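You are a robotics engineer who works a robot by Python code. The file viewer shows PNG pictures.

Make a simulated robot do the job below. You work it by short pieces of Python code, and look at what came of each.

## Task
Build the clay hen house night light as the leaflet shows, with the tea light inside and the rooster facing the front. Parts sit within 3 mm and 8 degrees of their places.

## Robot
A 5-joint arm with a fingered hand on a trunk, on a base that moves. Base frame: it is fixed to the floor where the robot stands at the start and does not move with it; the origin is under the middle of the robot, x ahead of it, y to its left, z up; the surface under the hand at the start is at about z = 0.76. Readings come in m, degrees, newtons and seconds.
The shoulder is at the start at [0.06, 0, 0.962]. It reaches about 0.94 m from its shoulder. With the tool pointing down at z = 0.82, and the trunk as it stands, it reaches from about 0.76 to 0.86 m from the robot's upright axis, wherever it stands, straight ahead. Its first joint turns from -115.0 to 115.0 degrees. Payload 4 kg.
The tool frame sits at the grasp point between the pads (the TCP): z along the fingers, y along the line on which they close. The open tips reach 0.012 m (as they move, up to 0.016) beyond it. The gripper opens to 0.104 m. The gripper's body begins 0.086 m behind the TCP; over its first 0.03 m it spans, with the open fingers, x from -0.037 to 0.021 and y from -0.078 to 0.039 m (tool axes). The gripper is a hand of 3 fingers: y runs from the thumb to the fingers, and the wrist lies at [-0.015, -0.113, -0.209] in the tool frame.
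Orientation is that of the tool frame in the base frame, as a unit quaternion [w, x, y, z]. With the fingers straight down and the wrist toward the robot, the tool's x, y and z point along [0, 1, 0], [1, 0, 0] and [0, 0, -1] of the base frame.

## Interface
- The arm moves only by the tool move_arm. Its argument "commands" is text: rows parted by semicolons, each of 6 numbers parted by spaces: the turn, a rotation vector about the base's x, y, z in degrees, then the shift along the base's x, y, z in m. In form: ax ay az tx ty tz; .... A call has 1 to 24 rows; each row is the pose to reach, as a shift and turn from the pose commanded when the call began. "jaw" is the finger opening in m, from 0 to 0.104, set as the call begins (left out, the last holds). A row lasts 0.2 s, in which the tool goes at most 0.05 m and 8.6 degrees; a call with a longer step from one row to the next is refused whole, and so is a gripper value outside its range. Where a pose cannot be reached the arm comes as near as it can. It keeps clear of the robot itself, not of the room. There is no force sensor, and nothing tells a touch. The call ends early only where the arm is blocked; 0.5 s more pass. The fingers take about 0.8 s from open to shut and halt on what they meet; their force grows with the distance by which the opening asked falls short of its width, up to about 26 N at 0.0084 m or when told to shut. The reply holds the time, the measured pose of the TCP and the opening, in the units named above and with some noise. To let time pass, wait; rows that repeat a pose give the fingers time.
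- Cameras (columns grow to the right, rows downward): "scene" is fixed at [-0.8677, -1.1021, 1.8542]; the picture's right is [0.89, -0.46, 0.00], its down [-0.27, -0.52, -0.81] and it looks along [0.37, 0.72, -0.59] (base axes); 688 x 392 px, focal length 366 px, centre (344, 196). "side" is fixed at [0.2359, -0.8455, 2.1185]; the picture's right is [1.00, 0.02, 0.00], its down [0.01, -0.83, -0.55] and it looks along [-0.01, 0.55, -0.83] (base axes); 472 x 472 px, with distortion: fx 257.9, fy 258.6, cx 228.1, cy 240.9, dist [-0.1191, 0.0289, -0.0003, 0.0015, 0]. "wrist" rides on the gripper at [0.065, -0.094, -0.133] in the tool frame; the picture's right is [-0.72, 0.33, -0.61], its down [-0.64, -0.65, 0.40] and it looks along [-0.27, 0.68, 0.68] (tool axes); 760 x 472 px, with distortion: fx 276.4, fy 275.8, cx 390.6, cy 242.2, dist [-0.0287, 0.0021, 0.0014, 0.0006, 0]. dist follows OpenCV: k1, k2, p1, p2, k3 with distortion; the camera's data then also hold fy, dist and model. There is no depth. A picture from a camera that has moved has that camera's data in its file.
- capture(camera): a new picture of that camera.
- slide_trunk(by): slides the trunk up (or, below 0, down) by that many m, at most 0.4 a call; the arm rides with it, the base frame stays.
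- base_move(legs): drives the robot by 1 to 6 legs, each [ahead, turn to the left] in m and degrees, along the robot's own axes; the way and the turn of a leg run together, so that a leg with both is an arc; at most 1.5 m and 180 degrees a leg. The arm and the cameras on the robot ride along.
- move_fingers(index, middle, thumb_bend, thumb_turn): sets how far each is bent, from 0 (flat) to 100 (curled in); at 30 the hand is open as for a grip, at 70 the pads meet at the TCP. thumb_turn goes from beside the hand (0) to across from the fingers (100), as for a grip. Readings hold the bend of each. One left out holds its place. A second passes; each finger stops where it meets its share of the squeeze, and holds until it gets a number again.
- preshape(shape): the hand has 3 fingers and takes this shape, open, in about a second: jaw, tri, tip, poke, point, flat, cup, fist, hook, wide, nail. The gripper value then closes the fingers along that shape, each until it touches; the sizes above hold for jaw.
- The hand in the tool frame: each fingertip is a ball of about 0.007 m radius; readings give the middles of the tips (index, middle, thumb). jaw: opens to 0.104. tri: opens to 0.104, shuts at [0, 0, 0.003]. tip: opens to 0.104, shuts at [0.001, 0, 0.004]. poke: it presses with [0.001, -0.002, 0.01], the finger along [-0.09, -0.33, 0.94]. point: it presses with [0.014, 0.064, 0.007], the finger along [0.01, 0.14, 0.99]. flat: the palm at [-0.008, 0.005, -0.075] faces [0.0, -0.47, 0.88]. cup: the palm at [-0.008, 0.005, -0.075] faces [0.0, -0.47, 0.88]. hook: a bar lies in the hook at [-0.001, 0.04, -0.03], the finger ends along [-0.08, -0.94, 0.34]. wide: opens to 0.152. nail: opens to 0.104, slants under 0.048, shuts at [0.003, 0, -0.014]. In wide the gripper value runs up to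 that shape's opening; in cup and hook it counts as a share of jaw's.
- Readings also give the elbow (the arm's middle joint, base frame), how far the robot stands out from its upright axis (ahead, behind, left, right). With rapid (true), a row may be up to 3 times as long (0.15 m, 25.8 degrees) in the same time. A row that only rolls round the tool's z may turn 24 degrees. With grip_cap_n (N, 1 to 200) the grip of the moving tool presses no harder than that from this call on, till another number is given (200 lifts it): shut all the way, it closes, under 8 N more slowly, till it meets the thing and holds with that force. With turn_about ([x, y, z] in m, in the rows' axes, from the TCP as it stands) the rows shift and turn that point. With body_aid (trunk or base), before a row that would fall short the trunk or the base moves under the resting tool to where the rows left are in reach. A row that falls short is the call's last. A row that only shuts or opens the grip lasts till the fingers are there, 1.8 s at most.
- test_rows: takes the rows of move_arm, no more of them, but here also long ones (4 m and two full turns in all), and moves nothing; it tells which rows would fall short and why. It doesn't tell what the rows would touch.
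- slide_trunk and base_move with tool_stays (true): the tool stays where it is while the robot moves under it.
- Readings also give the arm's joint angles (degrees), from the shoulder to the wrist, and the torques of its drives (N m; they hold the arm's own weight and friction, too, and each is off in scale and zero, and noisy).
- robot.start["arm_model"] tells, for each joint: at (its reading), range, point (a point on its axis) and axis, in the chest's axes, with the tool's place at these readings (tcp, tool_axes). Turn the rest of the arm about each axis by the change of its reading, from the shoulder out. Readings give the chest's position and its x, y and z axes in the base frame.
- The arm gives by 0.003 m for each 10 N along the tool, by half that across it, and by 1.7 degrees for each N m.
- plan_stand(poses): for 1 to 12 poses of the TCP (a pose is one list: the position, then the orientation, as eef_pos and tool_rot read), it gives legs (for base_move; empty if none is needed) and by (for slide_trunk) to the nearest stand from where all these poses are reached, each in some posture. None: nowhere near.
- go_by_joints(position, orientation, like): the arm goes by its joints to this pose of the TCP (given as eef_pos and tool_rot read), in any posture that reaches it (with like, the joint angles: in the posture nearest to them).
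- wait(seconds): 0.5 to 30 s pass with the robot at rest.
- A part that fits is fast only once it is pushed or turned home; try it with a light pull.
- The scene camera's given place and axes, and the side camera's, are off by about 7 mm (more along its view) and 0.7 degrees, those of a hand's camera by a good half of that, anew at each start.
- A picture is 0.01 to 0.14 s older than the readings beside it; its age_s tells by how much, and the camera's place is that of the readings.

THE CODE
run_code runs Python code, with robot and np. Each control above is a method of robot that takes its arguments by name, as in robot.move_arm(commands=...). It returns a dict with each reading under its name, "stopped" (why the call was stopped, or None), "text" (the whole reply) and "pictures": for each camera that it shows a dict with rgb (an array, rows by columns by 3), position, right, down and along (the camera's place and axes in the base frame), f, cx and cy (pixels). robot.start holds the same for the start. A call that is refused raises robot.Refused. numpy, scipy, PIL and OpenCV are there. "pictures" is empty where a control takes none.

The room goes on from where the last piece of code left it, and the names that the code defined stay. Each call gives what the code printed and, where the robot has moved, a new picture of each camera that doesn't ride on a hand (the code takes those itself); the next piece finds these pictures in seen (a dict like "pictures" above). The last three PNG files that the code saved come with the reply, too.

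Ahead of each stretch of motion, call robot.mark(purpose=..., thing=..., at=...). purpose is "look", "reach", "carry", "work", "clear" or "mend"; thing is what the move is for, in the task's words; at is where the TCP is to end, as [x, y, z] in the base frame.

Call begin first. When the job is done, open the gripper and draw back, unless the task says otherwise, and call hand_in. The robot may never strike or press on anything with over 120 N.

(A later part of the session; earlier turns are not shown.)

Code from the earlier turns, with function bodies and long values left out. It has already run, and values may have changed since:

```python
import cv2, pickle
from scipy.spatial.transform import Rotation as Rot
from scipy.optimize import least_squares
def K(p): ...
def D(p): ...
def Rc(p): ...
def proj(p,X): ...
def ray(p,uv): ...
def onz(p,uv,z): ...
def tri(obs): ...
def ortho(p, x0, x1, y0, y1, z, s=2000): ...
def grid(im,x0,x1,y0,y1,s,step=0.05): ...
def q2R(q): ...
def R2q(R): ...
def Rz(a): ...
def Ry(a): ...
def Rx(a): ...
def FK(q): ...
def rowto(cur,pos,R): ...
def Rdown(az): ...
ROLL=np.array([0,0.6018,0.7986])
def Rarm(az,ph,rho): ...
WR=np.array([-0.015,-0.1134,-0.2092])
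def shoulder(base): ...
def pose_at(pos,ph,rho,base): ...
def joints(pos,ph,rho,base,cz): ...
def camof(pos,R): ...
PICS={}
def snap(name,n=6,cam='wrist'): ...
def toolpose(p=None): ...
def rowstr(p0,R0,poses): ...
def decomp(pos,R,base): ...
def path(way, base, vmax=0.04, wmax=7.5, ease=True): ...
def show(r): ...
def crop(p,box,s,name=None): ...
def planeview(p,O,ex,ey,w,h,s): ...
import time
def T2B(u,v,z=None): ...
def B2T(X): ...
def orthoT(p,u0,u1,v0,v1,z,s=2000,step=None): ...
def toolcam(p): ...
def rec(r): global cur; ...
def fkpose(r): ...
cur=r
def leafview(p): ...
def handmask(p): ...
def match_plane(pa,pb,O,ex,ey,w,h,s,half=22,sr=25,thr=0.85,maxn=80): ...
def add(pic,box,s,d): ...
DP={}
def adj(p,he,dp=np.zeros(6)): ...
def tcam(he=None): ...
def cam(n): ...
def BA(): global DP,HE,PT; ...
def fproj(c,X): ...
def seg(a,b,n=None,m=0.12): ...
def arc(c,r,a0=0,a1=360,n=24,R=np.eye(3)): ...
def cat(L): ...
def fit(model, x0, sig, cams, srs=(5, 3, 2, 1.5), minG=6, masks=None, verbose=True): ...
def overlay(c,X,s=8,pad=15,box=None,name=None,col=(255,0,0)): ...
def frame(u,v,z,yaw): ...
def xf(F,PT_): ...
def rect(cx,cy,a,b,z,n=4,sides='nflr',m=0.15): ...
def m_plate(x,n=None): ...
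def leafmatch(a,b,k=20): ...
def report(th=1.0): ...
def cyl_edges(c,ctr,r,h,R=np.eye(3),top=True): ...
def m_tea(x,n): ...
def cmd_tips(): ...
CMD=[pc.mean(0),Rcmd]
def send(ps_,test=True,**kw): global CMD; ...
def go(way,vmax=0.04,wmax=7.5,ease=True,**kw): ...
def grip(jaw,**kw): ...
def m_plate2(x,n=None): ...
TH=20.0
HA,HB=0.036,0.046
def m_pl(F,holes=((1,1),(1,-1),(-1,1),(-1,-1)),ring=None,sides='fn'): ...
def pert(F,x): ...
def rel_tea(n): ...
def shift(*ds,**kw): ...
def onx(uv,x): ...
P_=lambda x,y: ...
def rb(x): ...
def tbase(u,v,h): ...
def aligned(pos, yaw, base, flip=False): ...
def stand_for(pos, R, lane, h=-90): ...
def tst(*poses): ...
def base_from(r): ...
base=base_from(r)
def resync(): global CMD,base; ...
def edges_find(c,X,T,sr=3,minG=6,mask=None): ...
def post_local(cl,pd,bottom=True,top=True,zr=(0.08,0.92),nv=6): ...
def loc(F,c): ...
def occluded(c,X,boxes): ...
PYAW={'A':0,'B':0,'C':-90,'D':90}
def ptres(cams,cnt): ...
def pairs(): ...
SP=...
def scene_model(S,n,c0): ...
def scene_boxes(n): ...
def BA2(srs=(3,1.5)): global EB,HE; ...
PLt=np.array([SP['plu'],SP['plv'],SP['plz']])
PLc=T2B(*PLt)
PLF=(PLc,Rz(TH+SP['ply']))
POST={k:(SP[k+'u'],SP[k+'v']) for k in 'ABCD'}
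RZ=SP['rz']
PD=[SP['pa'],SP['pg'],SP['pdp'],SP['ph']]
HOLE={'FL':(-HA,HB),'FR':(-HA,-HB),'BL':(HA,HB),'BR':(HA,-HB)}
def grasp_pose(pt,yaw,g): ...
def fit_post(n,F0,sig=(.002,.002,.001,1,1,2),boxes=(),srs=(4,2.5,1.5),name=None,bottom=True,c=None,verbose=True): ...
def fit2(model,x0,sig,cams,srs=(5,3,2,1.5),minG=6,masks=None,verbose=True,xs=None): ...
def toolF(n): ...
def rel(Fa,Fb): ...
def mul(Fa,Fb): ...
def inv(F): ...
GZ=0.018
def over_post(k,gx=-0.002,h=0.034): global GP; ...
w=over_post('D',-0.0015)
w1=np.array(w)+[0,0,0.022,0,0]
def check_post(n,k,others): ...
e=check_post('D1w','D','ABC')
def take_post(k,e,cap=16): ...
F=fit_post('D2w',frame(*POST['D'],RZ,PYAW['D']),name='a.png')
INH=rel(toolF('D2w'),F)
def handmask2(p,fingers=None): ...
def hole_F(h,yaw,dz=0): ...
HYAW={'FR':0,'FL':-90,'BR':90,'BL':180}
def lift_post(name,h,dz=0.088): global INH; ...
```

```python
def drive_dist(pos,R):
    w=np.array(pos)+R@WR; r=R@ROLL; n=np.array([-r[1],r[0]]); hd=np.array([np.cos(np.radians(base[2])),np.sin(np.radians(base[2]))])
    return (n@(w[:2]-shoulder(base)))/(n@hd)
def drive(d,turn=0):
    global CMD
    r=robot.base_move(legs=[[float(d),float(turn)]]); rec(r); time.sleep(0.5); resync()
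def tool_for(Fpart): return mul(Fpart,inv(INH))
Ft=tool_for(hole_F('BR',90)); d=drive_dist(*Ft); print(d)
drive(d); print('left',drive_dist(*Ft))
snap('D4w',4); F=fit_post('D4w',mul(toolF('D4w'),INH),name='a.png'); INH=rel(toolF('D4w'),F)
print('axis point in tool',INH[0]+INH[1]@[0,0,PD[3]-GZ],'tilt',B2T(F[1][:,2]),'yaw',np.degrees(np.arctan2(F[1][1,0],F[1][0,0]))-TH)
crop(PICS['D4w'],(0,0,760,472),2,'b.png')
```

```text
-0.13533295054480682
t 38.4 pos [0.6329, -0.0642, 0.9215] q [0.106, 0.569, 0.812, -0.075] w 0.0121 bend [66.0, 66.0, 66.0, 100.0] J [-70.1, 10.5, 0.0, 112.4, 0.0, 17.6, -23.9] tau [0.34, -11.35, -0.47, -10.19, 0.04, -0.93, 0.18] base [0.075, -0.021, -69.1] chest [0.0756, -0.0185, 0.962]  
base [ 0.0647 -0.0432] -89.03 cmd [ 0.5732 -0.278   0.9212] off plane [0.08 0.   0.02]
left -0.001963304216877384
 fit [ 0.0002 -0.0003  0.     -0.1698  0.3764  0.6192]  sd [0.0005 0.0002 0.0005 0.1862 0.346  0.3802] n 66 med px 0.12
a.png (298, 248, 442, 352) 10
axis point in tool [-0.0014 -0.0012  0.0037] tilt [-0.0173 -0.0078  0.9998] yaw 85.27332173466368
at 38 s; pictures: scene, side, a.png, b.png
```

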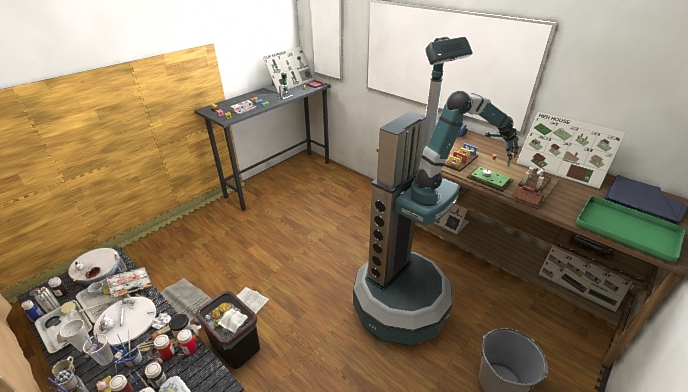

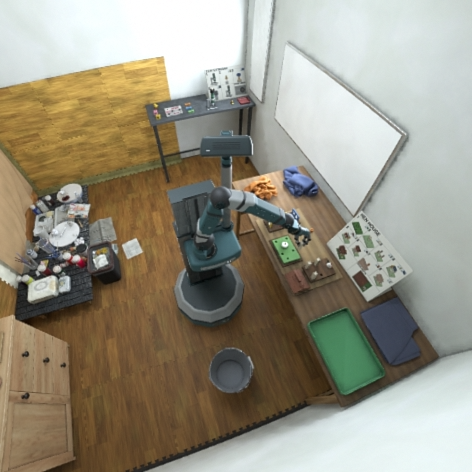

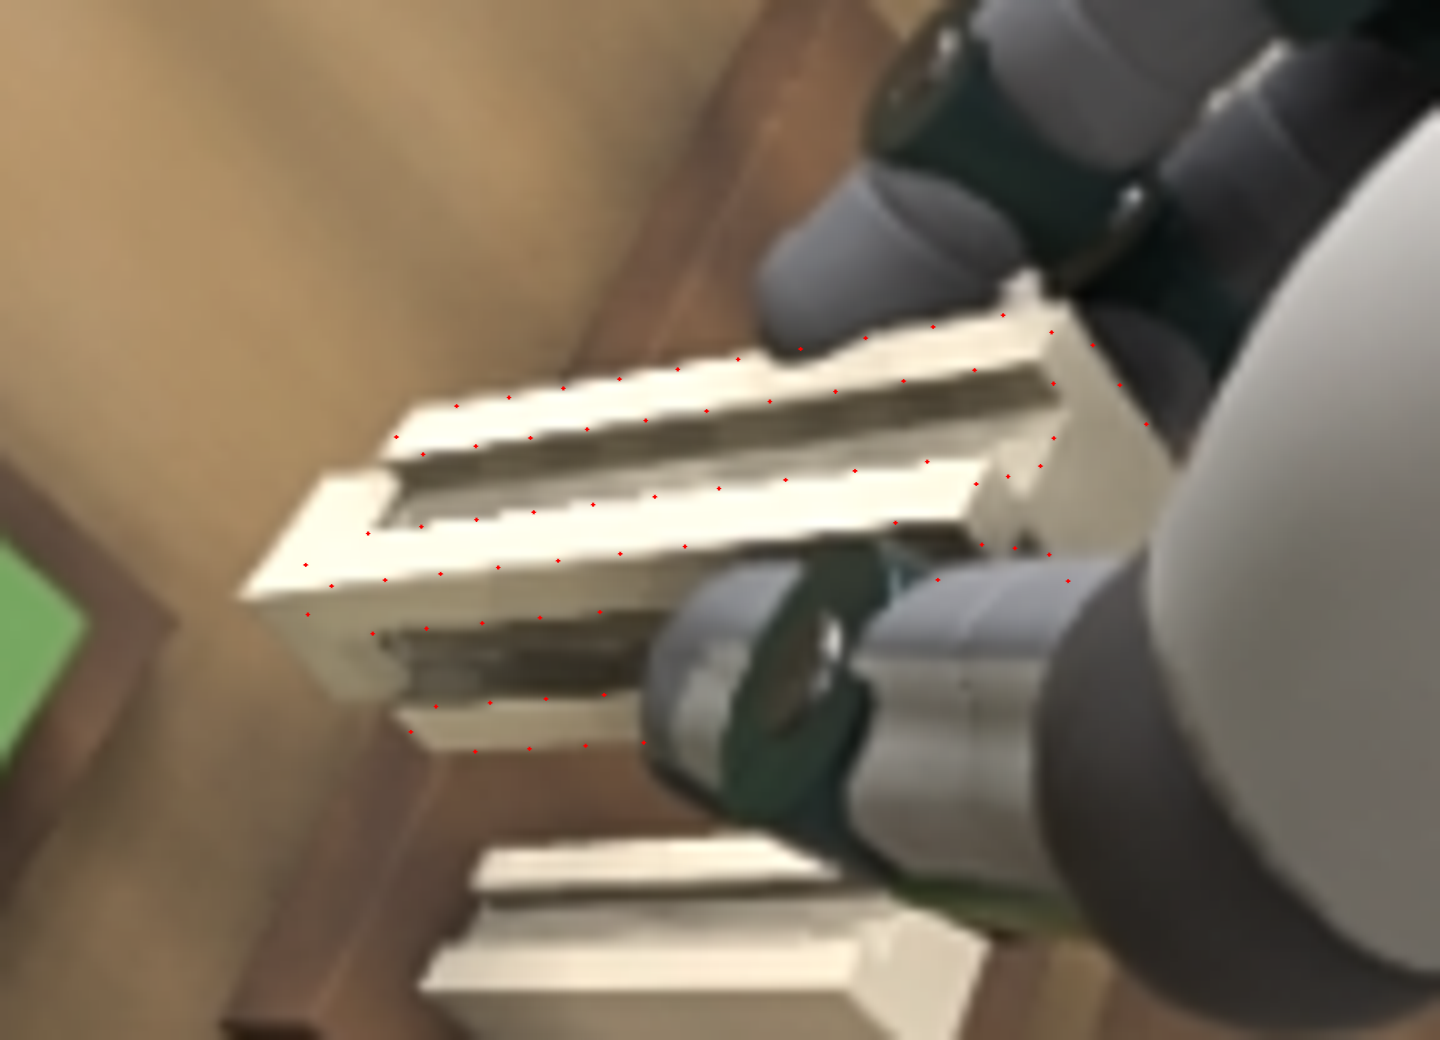

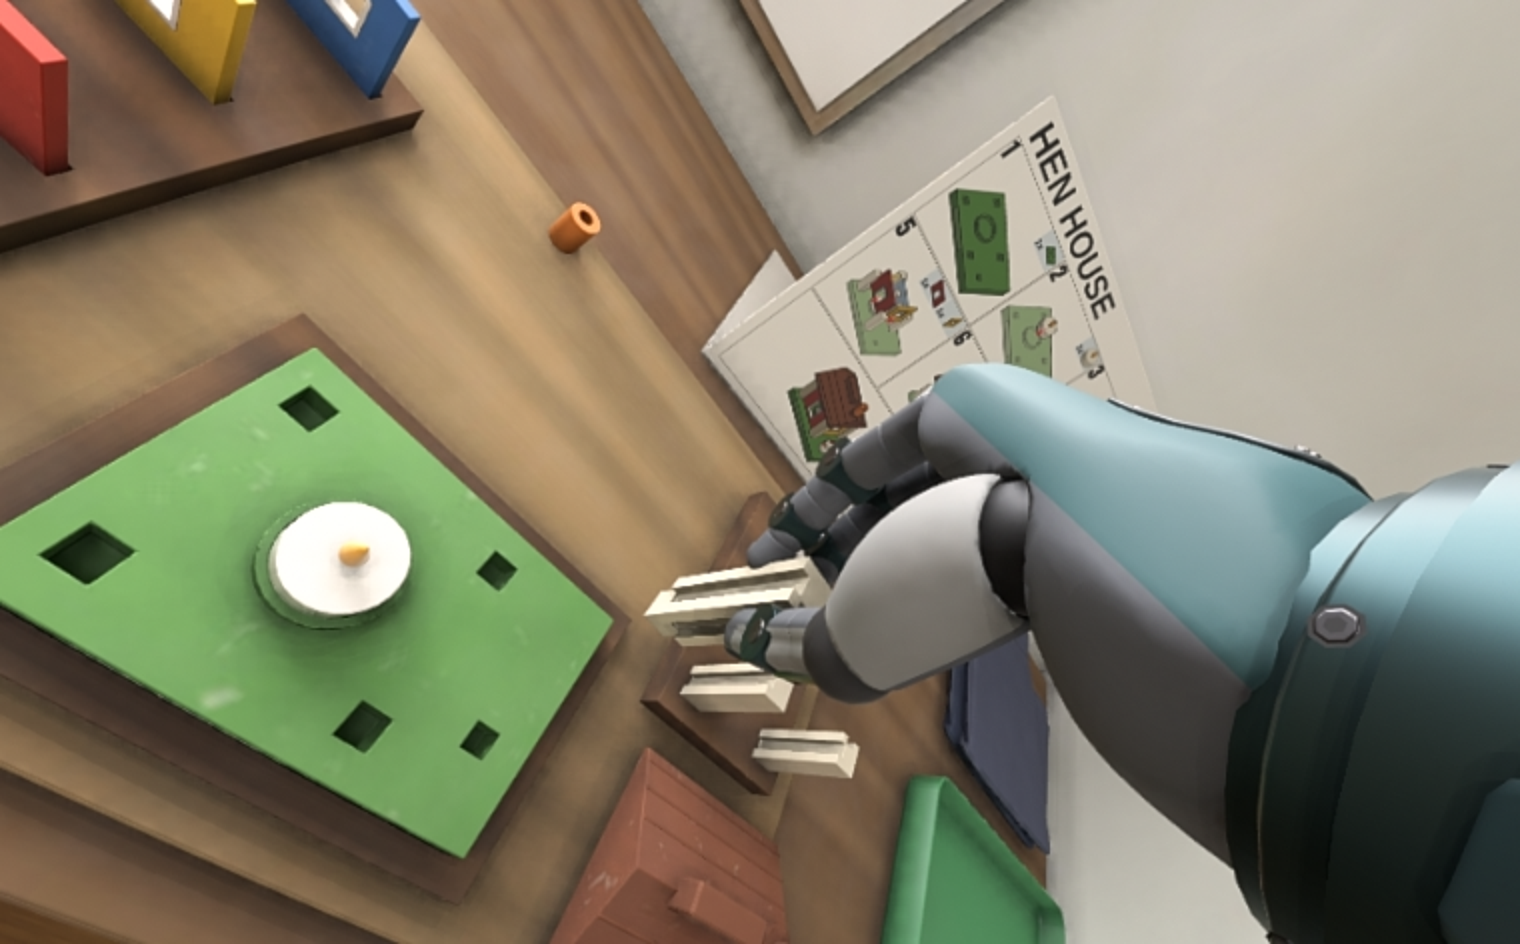

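```python
def peg_local(cl,w,l):
    L=[]
    for ax in(0,1):
        for s_ in(1,-1):
            if cl[ax]*s_>0.011:
                p=np.zeros(3);q=np.zeros(3);p[ax]=q[ax]=s_*w;p[1-ax]=-w;q[1-ax]=w;p[2]=q[2]=-l;L.append(seg(p,q,6,.15))
    for sx in(1,-1):
        for sy in(1,-1):
            if (cl[0]*sx>0.011)!=(cl[1]*sy>0.011): L.append(seg((sx*w,sy*w,-l),(sx*w,sy*w,-l*.55),2,.25))
    return cat(L)
c=cam('D4w'); cl=loc(F,c)
xg=fit2(lambda x,n:xf(F,peg_local(cl,*x)),[0.006,0.011],[.001,.003],{'D4w':c},(4,2,1.5))
overlay(c,xf(F,peg_local(cl,*xg))[0],name='a.png',s=20)
```

```text
fit [0.0059 0.0105]  sd [0.0001 0.0004] n 15 med px 0.2
a.png (308, 280, 349, 332) 20
at 38 s; pictures: a.png
```

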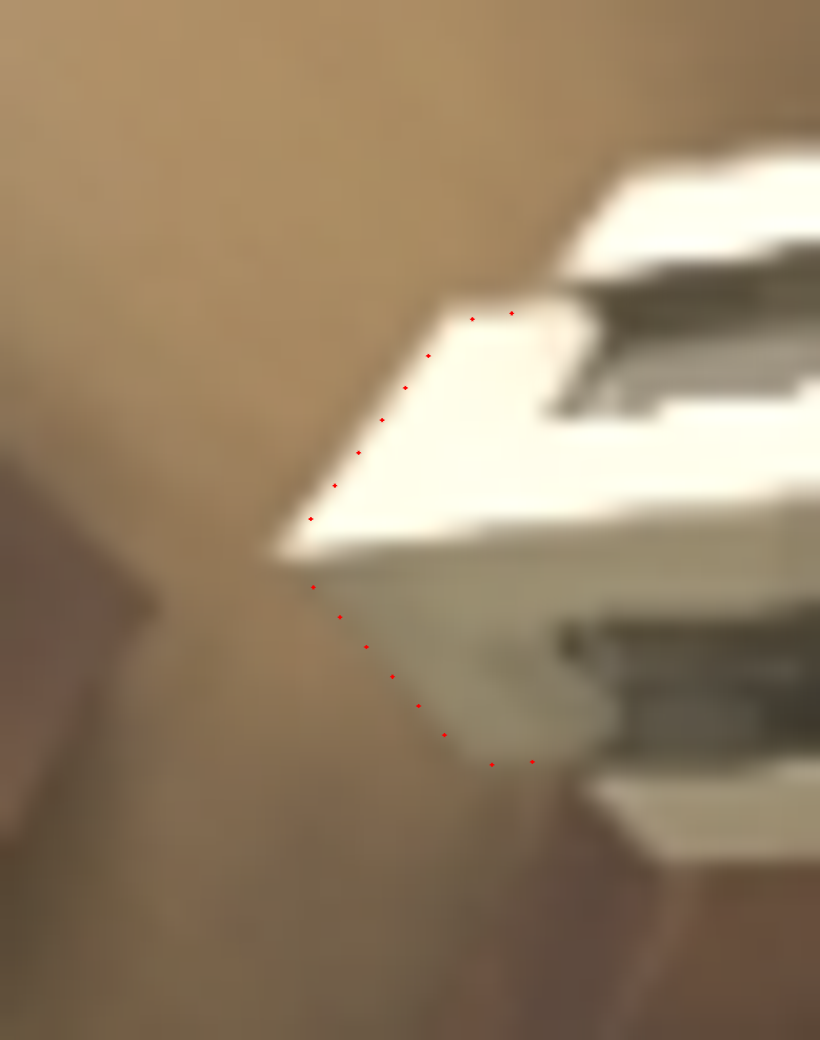

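```python
PEG=(0.006,0.010)
def fit_post(n,F0,sig=(.002,.002,.001,1,1,2),boxes=(),srs=(4,2.5,1.5),name=None,bottom=True,c=None,verbose=True,peg=False,fingers=None):
    c=c or cam(n); m=handmask2(PICS[n],fingers); F=F0; x=np.zeros(6)
    for it in range(2):
        X,T=post_local(loc(F,c),PD,bottom=bottom,nv=10)
        if peg: X,T=cat([(X,T),peg_local(loc(F,c),*PEG)])
        keep=~occluded(c,xf(F,(X,T))[0],boxes); X,T=X[keep],T[keep]
        def mod(x,n_): 
            G=pert((F0[0]+F0[1]@[0,0,.04],F0[1]),x); return xf((G[0]-G[1]@[0,0,.04],G[1]),(X,T))
        x=fit2(mod,np.zeros(6),sig,{n:c},srs if it==0 else srs[-1:],8,{n:m},verbose and it==1,x)
        G=pert((F0[0]+F0[1]@[0,0,.04],F0[1]),x); F=(G[0]-G[1]@[0,0,.04],G[1])
    global LASTX
    Xw=mod(x,n)[0]; uv=fproj(c,Xw).astype(int); vis=m[np.clip(uv[:,1],0,471),np.clip(uv[:,0],0,759)]==0; LASTX=Xw[vis]
    if name: overlay(c,Xw[vis],name=name,pad=30,s=10)
    return F
PLACED={}
def post_box(F,peg=True): return (F,(-.0095,-.0095,-.0105 if peg else 0),(.0095,.0095,.062))
def fit_plate(n,boxes=(),verbose=False):
    # corrects the picture's pose (DP) against the plate
    global LASTP
    DP[n]=np.zeros(6); c=cam(n); cl=loc(PLF,c); S=SP; w,l,r=S['pw'],S['pl'],S['pr']
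    L=[rect(*HOLE[h],S['hs'],S['hs'],0,4,m=.22) for h in HOLE if h not in PLACED]
    if cl[0]<.05: L.append(seg((w,l,0),(w,-r,0),20,.03))
    if cl[0]>-.05: L.append(seg((-w,l,0),(-w,-r,0),20,.03))
    if cl[1]<.06: L.append(seg((-w,l,0),(w,l,0),14,.04))
    if cl[1]>-.1: L.append(seg((-w,-r,0),(w,-r,0),14,.04))
    if RH is not None: L.append(rect(*RH,RH[2],0,3,m=.25))
    X,T=xf(PLF,cat(L))
    bx=list(boxes)+[(PLF,(-.024,-.024,0),(.024,.024,.019))]+[post_box(F,False) for F in PLACED.values()]
    keep=~occluded(c,X,bx); X,T=X[keep],T[keep]; t=toolpose(PICS[n])[0]
    def mod(x,n_):
        R=Rot.from_rotvec(np.radians(x[3:])).as_matrix(); return (X-t-x[:3]/1000)@R+t,T@R
    m=handmask2(PICS[n],True)
    x=fit2(mod,np.zeros(6),[1.2]*3+[.12]*3,{n:c},(3,2,1.5),8,{n:m},verbose); DP[n]=x
    uv=fproj(cam(n),X).astype(int); LASTP=X[m[np.clip(uv[:,1],0,471),np.clip(uv[:,0],0,759)]==0]
RH=None
fit_plate('P1',verbose=True); g=loc(PLF,dict(position=onz(cam('P1'),(551/2-.5,563/2-.5),PLt[2])[0]))
RH=fit2(lambda x,n:xf(PLF,rect(x[0],x[1],x[2],x[2],0,4,m=.25)),[g[0],g[1],.0055],[.003,.003,.002],{n:cam(n) for n in('P0','P1')},(4,2,1.5))
def best_pose(Fd,pt_local,inh=None,wy=0.5):
    # feasible tool pose that puts the part's point pt_local at its place in Fd and turns the part as near as possible
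    inh=inh or INH; tgt=Fd[0]+Fd[1]@pt_local; pl=inh[0]+inh[1]@pt_local; Rd=Fd[1]@inh[1].T
    def mk(x):
        pos=tgt-Rd@pl
        for i in range(3): R=pose_at(pos,x[0],x[1],base)[0]; pos=tgt-R@pl
        return pos,R
    def f(x): return Rot.from_matrix(mk(x)[1]@Rd.T).as_rotvec(degrees=True)*[1,1,wy]
    s=least_squares(f,decomp(tgt-Rd@pl,Rd,base)[1:]); pos,R=mk(s.x)
    print(' rest of turn',B2T(s.fun/[1,1,wy]).round(2),'joints',joints(pos,*s.x,base,cur['chest position'][2]).round())
    return list(pos)+list(s.x)
def meas_post(n,h,peg=True):
    global INH
    snap(n,3); Fg=mul(toolF(n),INH); fit_plate(n,[post_box(Fg)]); F=fit_post(n,mul(toolF(n),INH),sig=(.001,.001,.001,1,1,1.5),peg=peg,srs=(3,2,1.5),bottom=True); INH=rel(toolF(n),F)
    G=rel((hole_F(h,0)[0],PLF[1]),F); tip=G[0]-G[1][:,2]*PEG[1]; rv=Rot.from_matrix(G[1]@Rz(-HYAW[h])).as_rotvec(degrees=True)
    print(n,'peg tip off hole mm',(tip*1000).round(2),'turn',rv.round(2),'shoulder z',round(G[0][2]*1000,1),'DP',DP[n].round(1))
    uv=fproj(cam(n),LASTX); overlay(cam(n),np.vstack([LASTX,LASTP]),box=(int(uv[:,0].min()-45),int(uv[:,1].min()-30),int(uv[:,0].max()+15),int(uv[:,1].max()+30)),s=9,name='a.png')
    return F
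def servo(n,Fd,pt_local,**kw):
    # goal pose for the command: the wanted change of the seen tool pose, added to the commanded one
    w=best_pose(Fd,np.array(pt_local)); t,R=toolF(n); w[:3]=list(np.array(w[:3])+CMD[0]-t); return w
w=best_pose(hole_F('BR',90,0.015),np.array([0,0,-PEG[1]]))
w1=np.array(w)+[0,0,0.02,0,0]
go([w1,w],vmax=0.025); F=meas_post('D5w','BR')
```

```text
fit [ 0.842  -0.4819  0.2135  0.007   0.0116 -0.0673]  sd [0.2567 0.2196 0.3653 0.0856 0.0957 0.0408] n 118 med px 0.12
 fit [-0.0199 -0.0851  0.0058]  sd [0.0001 0.0001 0.0001] n 32 med px 0.06
 rest of turn [ 0.15 -0.04  0.41] joints [-74.  16. 118.   7. -25.]
t 39.7 pos [0.6215, -0.0255, 0.8498] q [0.105, 0.532, 0.837, -0.08] w 0.0121 bend [66.0, 66.0, 66.0, 100.0] J [-74.5, 16.1, 0.0, 117.9, 0.0, 7.6, -24.8] tau [0.34, -11.49, -0.3, -9.11, 0.0, -1.08, 0.18] base [0.0751, -0.0212, -69.1] chest [0.0758, -0.0188, 0.962]  
 rows 5 meas-cmd mm [ 0.8  0.3 -2.7] [-1.   0.3 -1.4] deg [ 0.08  0.32 -0.21] tips [[0.006, 0.0126, 0.0025], [-0.0112, 0.0114, 0.0037], [0.0005, -0.0137, 0.0033]]
 fit [ 0.0002 -0.0001 -0.0002  0.0976  0.1702  0.2085]  sd [0.0005 0.0002 0.0005 0.1157 0.2431 0.364 ] n 82 med px 0.11
D5w peg tip off hole mm [0.17 0.65 2.45] turn [0.45 0.33 0.46] shoulder z 12.4 DP [-0.6  0.3  0.3 -0.  -0.   0. ]
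a.png (278, 248, 427, 352) 9
at 40 s; pictures: scene, side, a.png
```

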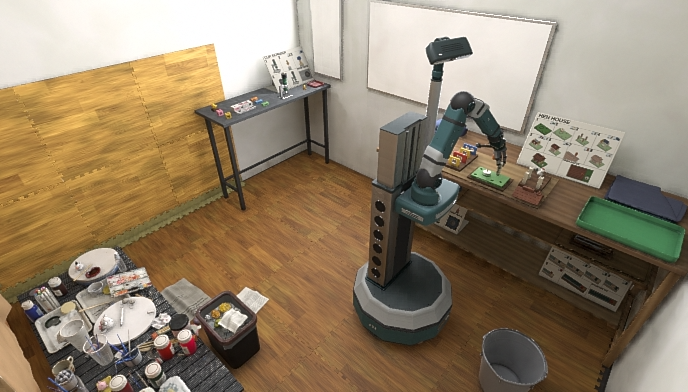

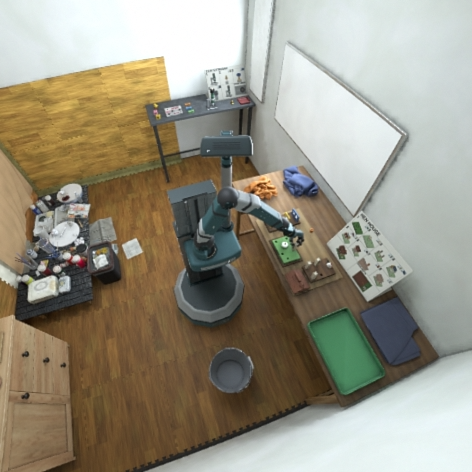

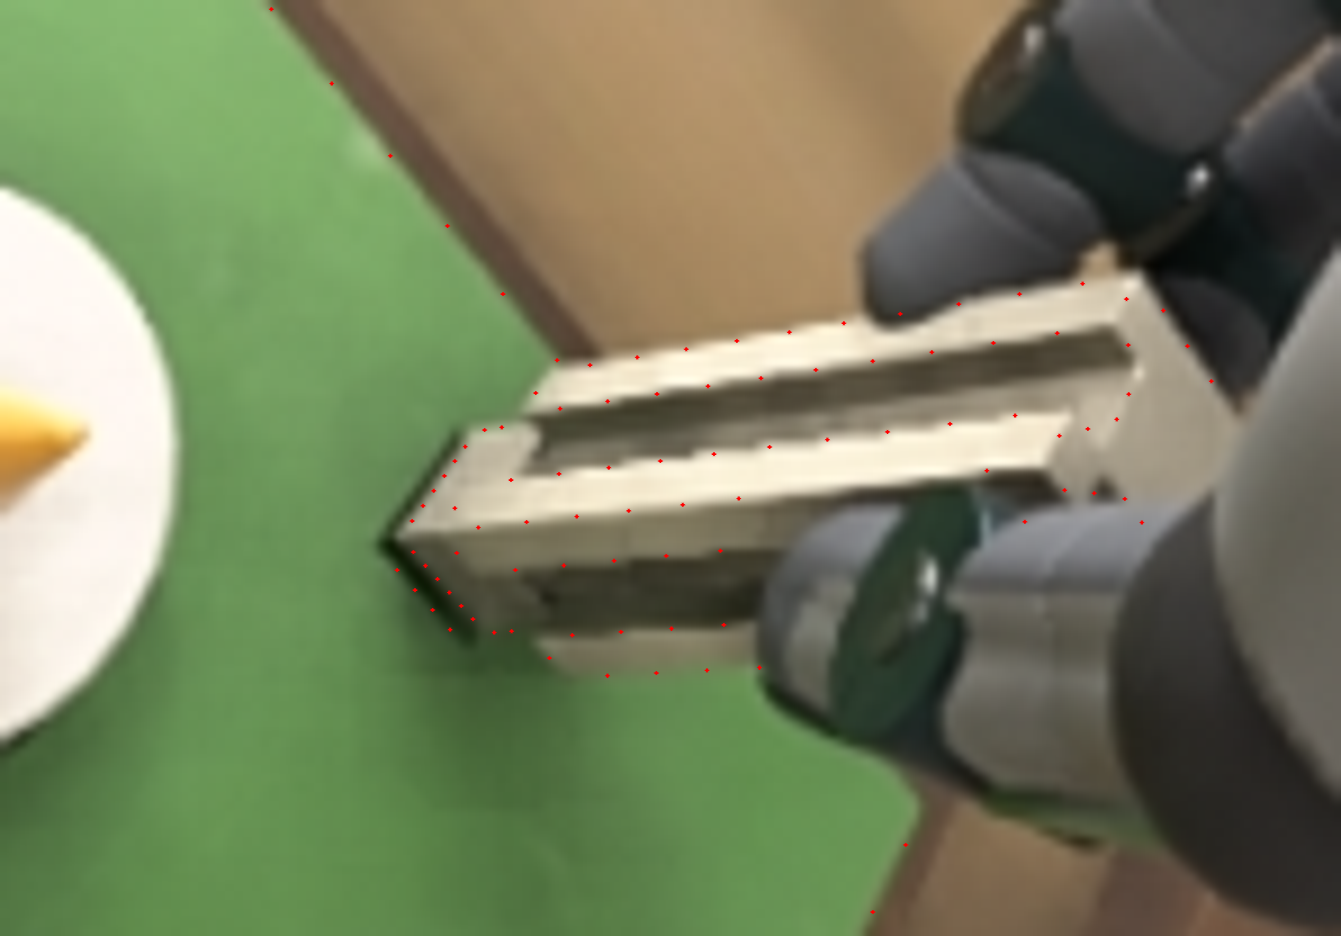

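```python
def tshift(*ds,**kw):
    az,ph,rho=decomp(*CMD,base); out=[]
    for d in ds:
        p=CMD[0]+T2B(*(np.array(d)/1000)); out.append((p,pose_at(p,ph,rho,base)[0]))
    send(out,**kw)
tshift([-0.15,-0.6,-1],[-0.15,-0.6,-3],[-0.15,-0.6,-5.5]); F=meas_post('D6w','BR',peg=False)
```

```text
t 40.6 pos [0.6212, -0.0262, 0.8457] q [0.106, 0.532, 0.836, -0.081] w 0.0121 bend [66.0, 66.0, 66.0, 100.0] J [-74.4, 16.5, 0.0, 118.1, 0.0, 6.9, -24.9] tau [0.59, -11.99, -0.48, -9.34, 0.03, -1.0, 0.16] base [0.0751, -0.0212, -69.1] chest [0.0757, -0.0188, 0.962]  
 rows 3 meas-cmd mm [ 1.3  0.2 -1.2] [-1.4  0.3 -0. ] deg [ 0.08  0.19 -0.15] tips [[0.006, 0.0126, 0.0025], [-0.0112, 0.0114, 0.0037], [0.0005, -0.0137, 0.0033]]
 fit [-0.      0.      0.0001 -0.0898 -0.1111  0.0311]  sd [0.0005 0.0002 0.0005 0.1522 0.3093 0.3837] n 67 med px 0.14
D6w peg tip off hole mm [ 0.07 -0.28 -1.51] turn [0.27 0.18 0.46] shoulder z 8.5 DP [-1.1  0.2  0.3 -0.   0.   0. ]
a.png (283, 248, 427, 352) 9
at 41 s; pictures: scene, side, a.png
```

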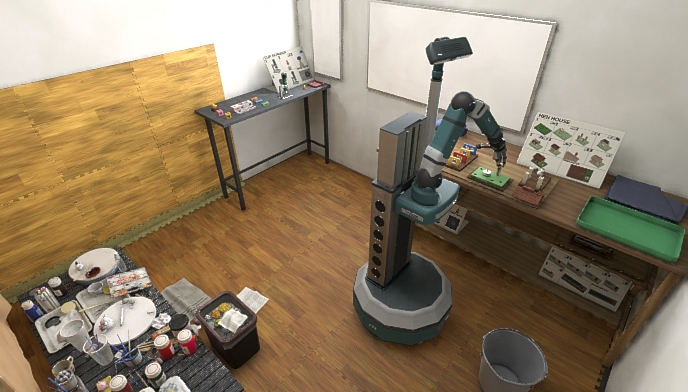

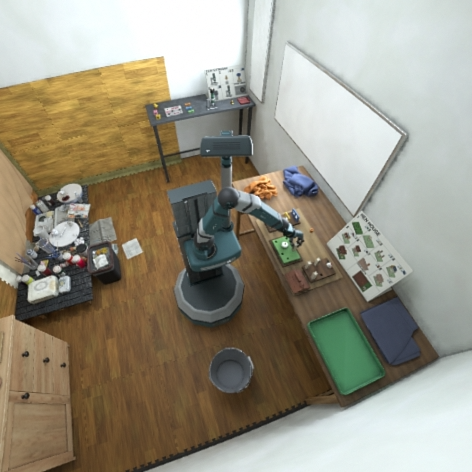

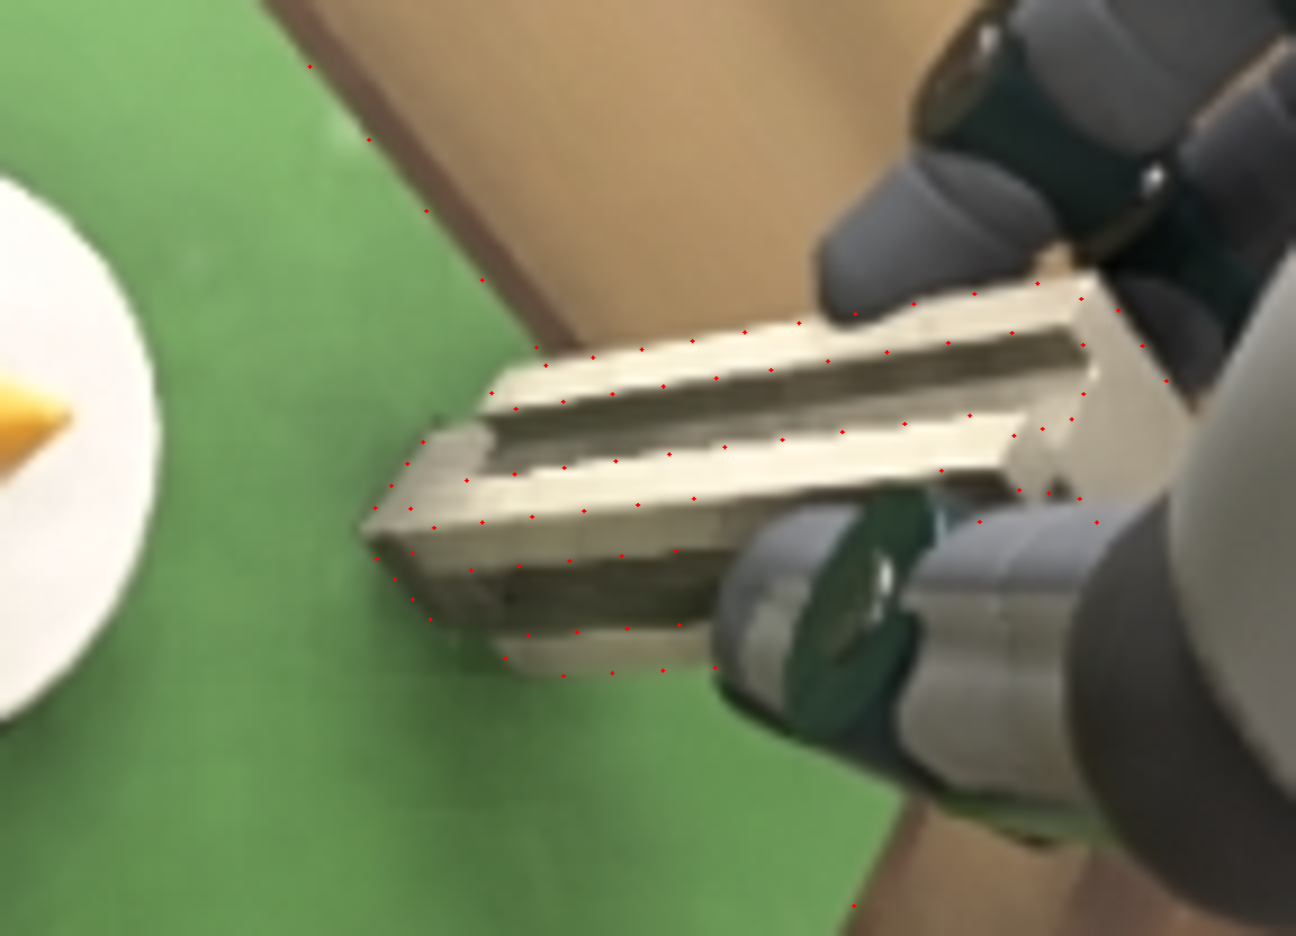

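```python
robot.mark(purpose='work',thing='post',at=list(CMD[0]-[0,0,0.009]))
tshift([0,0.1,-4],[0,0.1,-8],[0,0.1,-10.5]); F=meas_post('D7w','BR',peg=False)
```

```text
t 41.5 pos [0.6227, -0.0251, 0.8373] q [0.106, 0.532, 0.836, -0.08] w 0.0121 bend [67.0, 66.0, 65.0, 100.0] J [-74.4, 17.6, 0.0, 118.5, 0.0, 5.4, -24.9] tau [0.05, -9.37, -0.58, -6.64, -0.04, 0.09, 0.22] base [0.0751, -0.0212, -69.1] chest [0.0754, -0.0188, 0.9622]  
 rows 3 meas-cmd mm [1.8 1.2 1.9] [0.2 1.3 2.1] deg [ 0.11  0.1  -0.1 ] tips [[0.006, 0.0126, 0.0025], [-0.0113, 0.012, 0.0036], [0.0005, -0.0137, 0.0033]]
 fit [-0.0006 -0.0001  0.0008  0.051   0.1482  0.0708]  sd [0.0005 0.0002 0.0004 0.1442 0.29   0.3653] n 66 med px 0.13
D7w peg tip off hole mm [-0.19  0.32 -9.62] turn [0.37 0.2  0.55] shoulder z 0.4 DP [-1.4 -0.4 -1.2 -0.  -0.  -0. ]
a.png (283, 249, 427, 353) 9
at 42 s; pictures: scene, side, a.png
```

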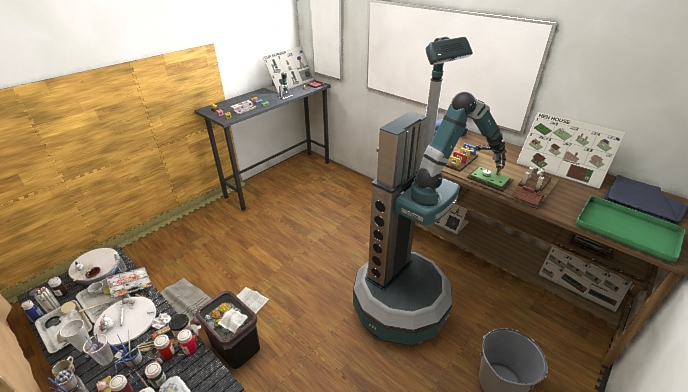

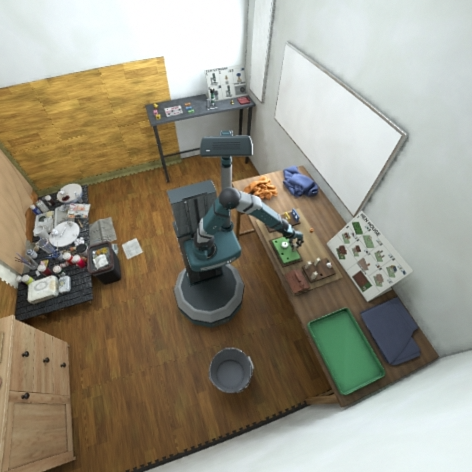

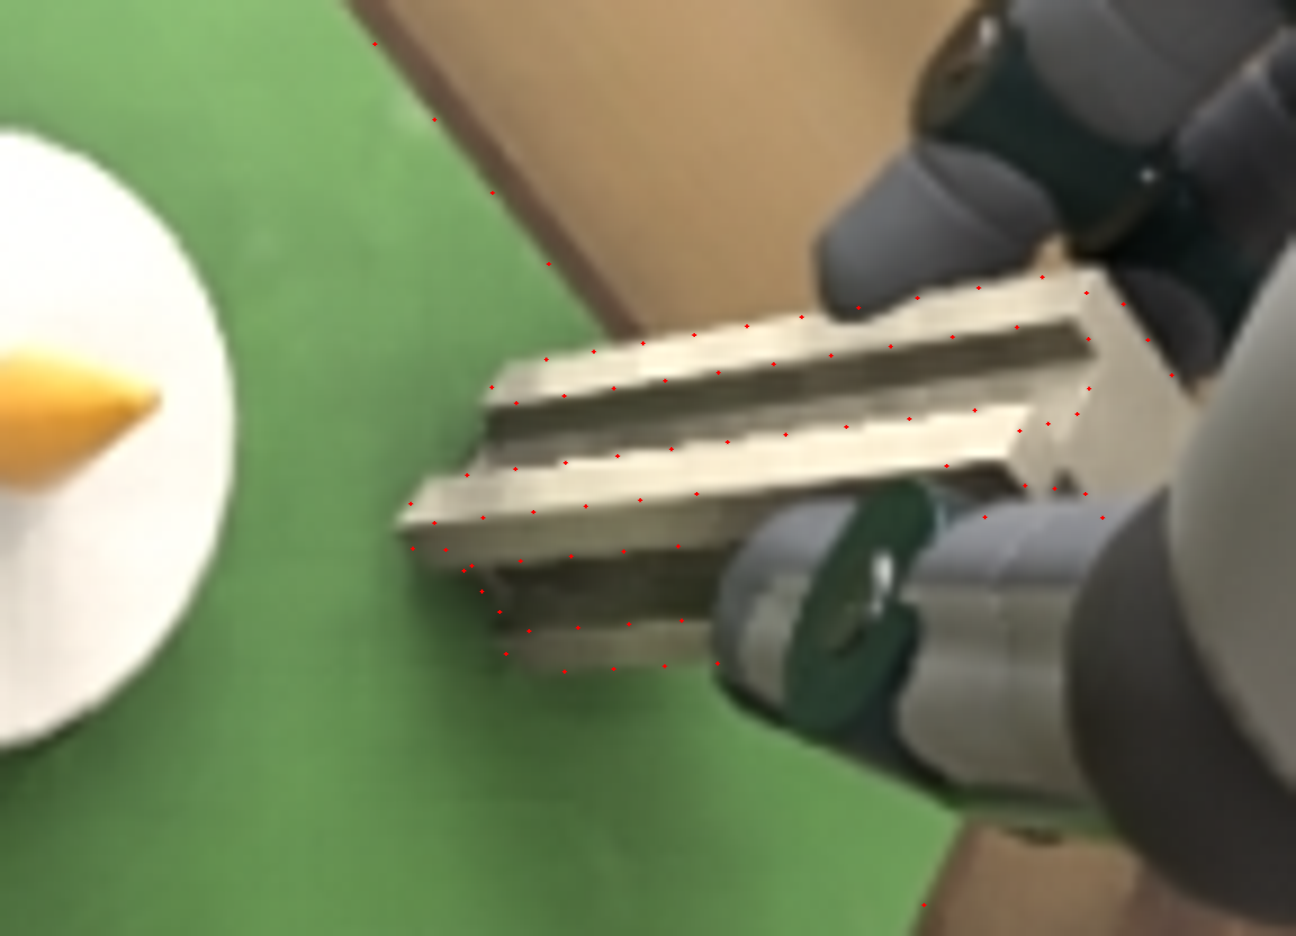

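```python
tshift([0,0,-2]); F=meas_post('D8w','BR',peg=False)
tshift([0,0,3],[0,0,6]); F=meas_post('D9w','BR',peg=False)
```

```text
t 42.1 pos [0.623, -0.0248, 0.8369] q [0.109, 0.531, 0.837, -0.077] w 0.0124 bend [67.0, 67.0, 65.0, 100.0] J [-74.4, 17.6, 0.0, 118.6, 0.0, 5.0, -24.9] tau [-0.13, -9.46, -0.78, -4.95, 0.03, 0.15, 0.19] base [0.0751, -0.0212, -69.1] chest [0.0753, -0.0189, 0.9621]  
 rows 1 meas-cmd mm [0.3 1.  3.1] [0.5 1.6 3.7] deg [ 0.04 -0.12 -0.02] tips [[0.006, 0.0126, 0.0025], [-0.0113, 0.012, 0.0036], [0.0005, -0.0137, 0.0033]]
 fit [-0.0001 -0.0001  0.0003 -0.0573  0.4286  0.0926]  sd [0.0005 0.0002 0.0005 0.1467 0.3225 0.3973] n 66 med px 0.13
D8w peg tip off hole mm [-0.14  0.32 -9.6 ] turn [0.37 0.39 0.66] shoulder z 0.4 DP [ 0.4 -0.  -0.7  0.  -0.  -0.1]
a.png (283, 249, 428, 353) 9
t 42.9 pos [0.6211, -0.0275, 0.8382] q [0.108, 0.531, 0.837, -0.079] w 0.0118 bend [66.0, 67.0, 65.0, 100.0] J [-74.4, 17.2, 0.0, 118.6, 0.0, 5.6, -24.9] tau [0.66, -12.13, -0.12, -8.6, 0.06, -0.96, 0.21] base [0.0751, -0.0212, -69.1] chest [0.0756, -0.0188, 0.9619]  
 rows 2 meas-cmd mm [ 0.8  1.6 -0.9] [-1.4 -1.1 -1. ] deg [ 0.04  0.11 -0.11] tips [[0.0044, 0.0126, 0.0038], [-0.0116, 0.0111, 0.004], [0.001, -0.0137, 0.0024]]
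 fit [ 0.0002  0.0002 -0.0011 -0.1047 -1.1072 -2.1143]  sd [0.0005 0.0002 0.0004 0.1446 0.3422 0.3642] n 66 med px 0.08
D9w peg tip off hole mm [-0.22 -0.32 -8.6 ] turn [-0.05 -0.38 -1.49] shoulder z 1.4 DP [-0.9 -1.4 -0.6 -0.  -0.  -0. ]
a.png (282, 249, 426, 352) 9
at 43 s; pictures: scene, side, a.png
```

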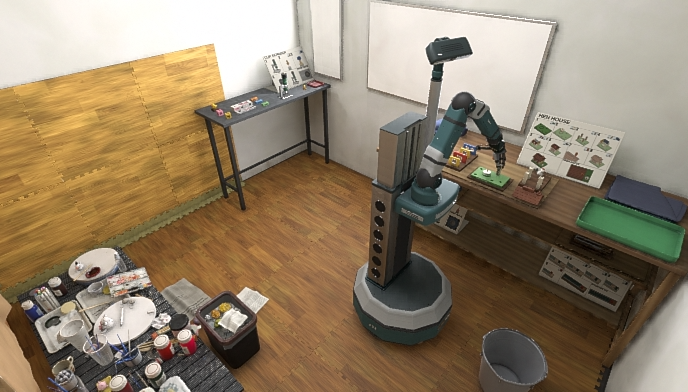

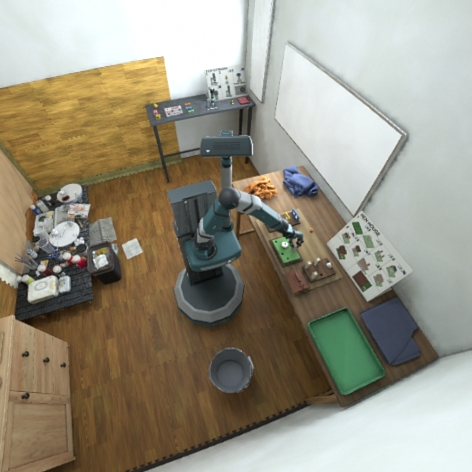

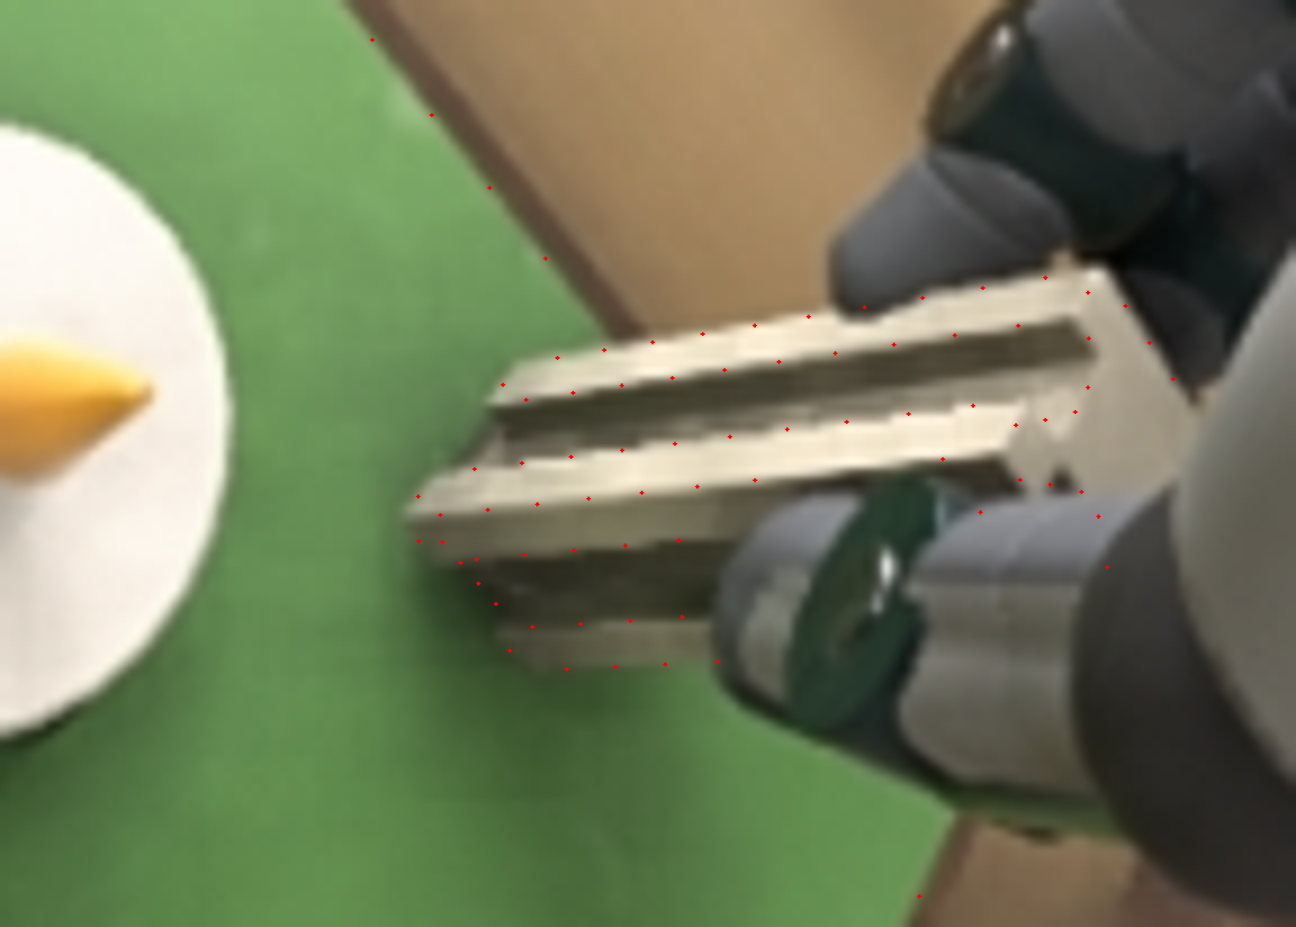

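```python
tshift([0,0.3,-2.2])
def let_go(thing,jaw,up=0.05,du=0.0):
    az=decomp(*CMD,base)[0]; e=np.array([np.cos(np.radians(az)),np.sin(np.radians(az)),0])*du
    robot.mark(purpose='clear',thing=thing,at=list(CMD[0]+[0,0,up]+e))
    grip(jaw)
    shift([0,0,0.008],[0,0,0.024],np.array([0,0,up*.85])+e*.3,np.array([0,0,up])+e,test=False)
let_go('post',0.04,0.05,0.02)
def look_post(n,h):
    snap(n,3); F0=hole_F(h,HYAW[h]); fit_plate(n,[post_box(F0,False)])
    F=fit_post(n,F0,sig=(.001,.001,.001,1,1,3),name='a.png',srs=(3,2,1.5),boxes=[post_box(G,False) for k,G in PLACED.items() if k!=h])
    G=rel((F0[0],PLF[1]),F); print(h,'off mm',(G[0]*1000).round(2),'turn',Rot.from_matrix(G[1]@Rz(-HYAW[h])).as_rotvec(degrees=True).round(2)); PLACED[h]=F
look_post('D10w','BR')
```

```text
t 43.3 pos [0.622, -0.0262, 0.8376] q [0.108, 0.531, 0.836, -0.079] w 0.0118 bend [66.0, 67.0, 65.0, 100.0] J [-74.4, 17.4, 0.0, 118.6, 0.0, 5.3, -24.9] tau [0.29, -10.84, -0.23, -7.56, -0.03, -0.36, 0.23] base [0.0751, -0.0212, -69.1] chest [0.0756, -0.0188, 0.9621]  
 rows 1 meas-cmd mm [ 1.  -0.1 -0.2] [-0.4 -0.1  0.6] deg [ 0.02 -0.02 -0.14] tips [[0.0044, 0.0126, 0.0038], [-0.0116, 0.0111, 0.004], [0.001, -0.0137, 0.0024]]
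t 44.5 pos [0.6229, -0.0271, 0.8369] q [0.107, 0.532, 0.836, -0.079] w 0.04 bend [55.0, 54.0, 55.0, 100.0] J [-74.4, 17.5, 0.0, 118.7, 0.0, 5.2, -24.9] tau [0.54, -12.45, -0.6, -8.99, 0.02, -0.91, 0.16] base [0.0751, -0.0212, -69.1] chest [0.0757, -0.0188, 0.962]  
 rows 1 meas-cmd mm [ 1.   0.7 -1.4] [ 0.5 -1.  -0.1] deg [ 0.13 -0.02 -0.13] tips [[0.0055, 0.0269, 0.004], [-0.0108, 0.0278, 0.0043], [0.0003, -0.029, 0.0027]]
t 45.7 pos [0.6421, -0.0245, 0.8872] q [0.107, 0.532, 0.836, -0.079] w 0.0404 bend [54.0, 54.0, 55.0, 100.0] J [-74.4, 15.2, 0.0, 111.9, 0.0, 14.3, -24.8] tau [0.39, -12.74, -0.18, -9.2, 0.04, -0.95, 0.19] base [0.0751, -0.0212, -69.1] chest [0.0756, -0.0188, 0.962]  
 rows 4 meas-cmd mm [ 1.4  1.5 -0.5] [-0.2 -0.3  0.2] deg [ 0.06  0.11 -0.01] tips [[0.0055, 0.0269, 0.004], [-0.0108, 0.0278, 0.0043], [-0.0004, -0.0287, 0.0034]]
 fit [-0.0001 -0.0001  0.0002  0.0331  0.1764 -0.5247]  sd [0.0003 0.0002 0.0004 0.1453 0.2209 0.2931] n 93 med px 0.12
a.png (239, 273, 373, 372) 10
BR off mm [-0.28 -0.    0.21] turn [ 0.09  0.15 -0.52]
at 46 s; pictures: scene, side, a.png
```

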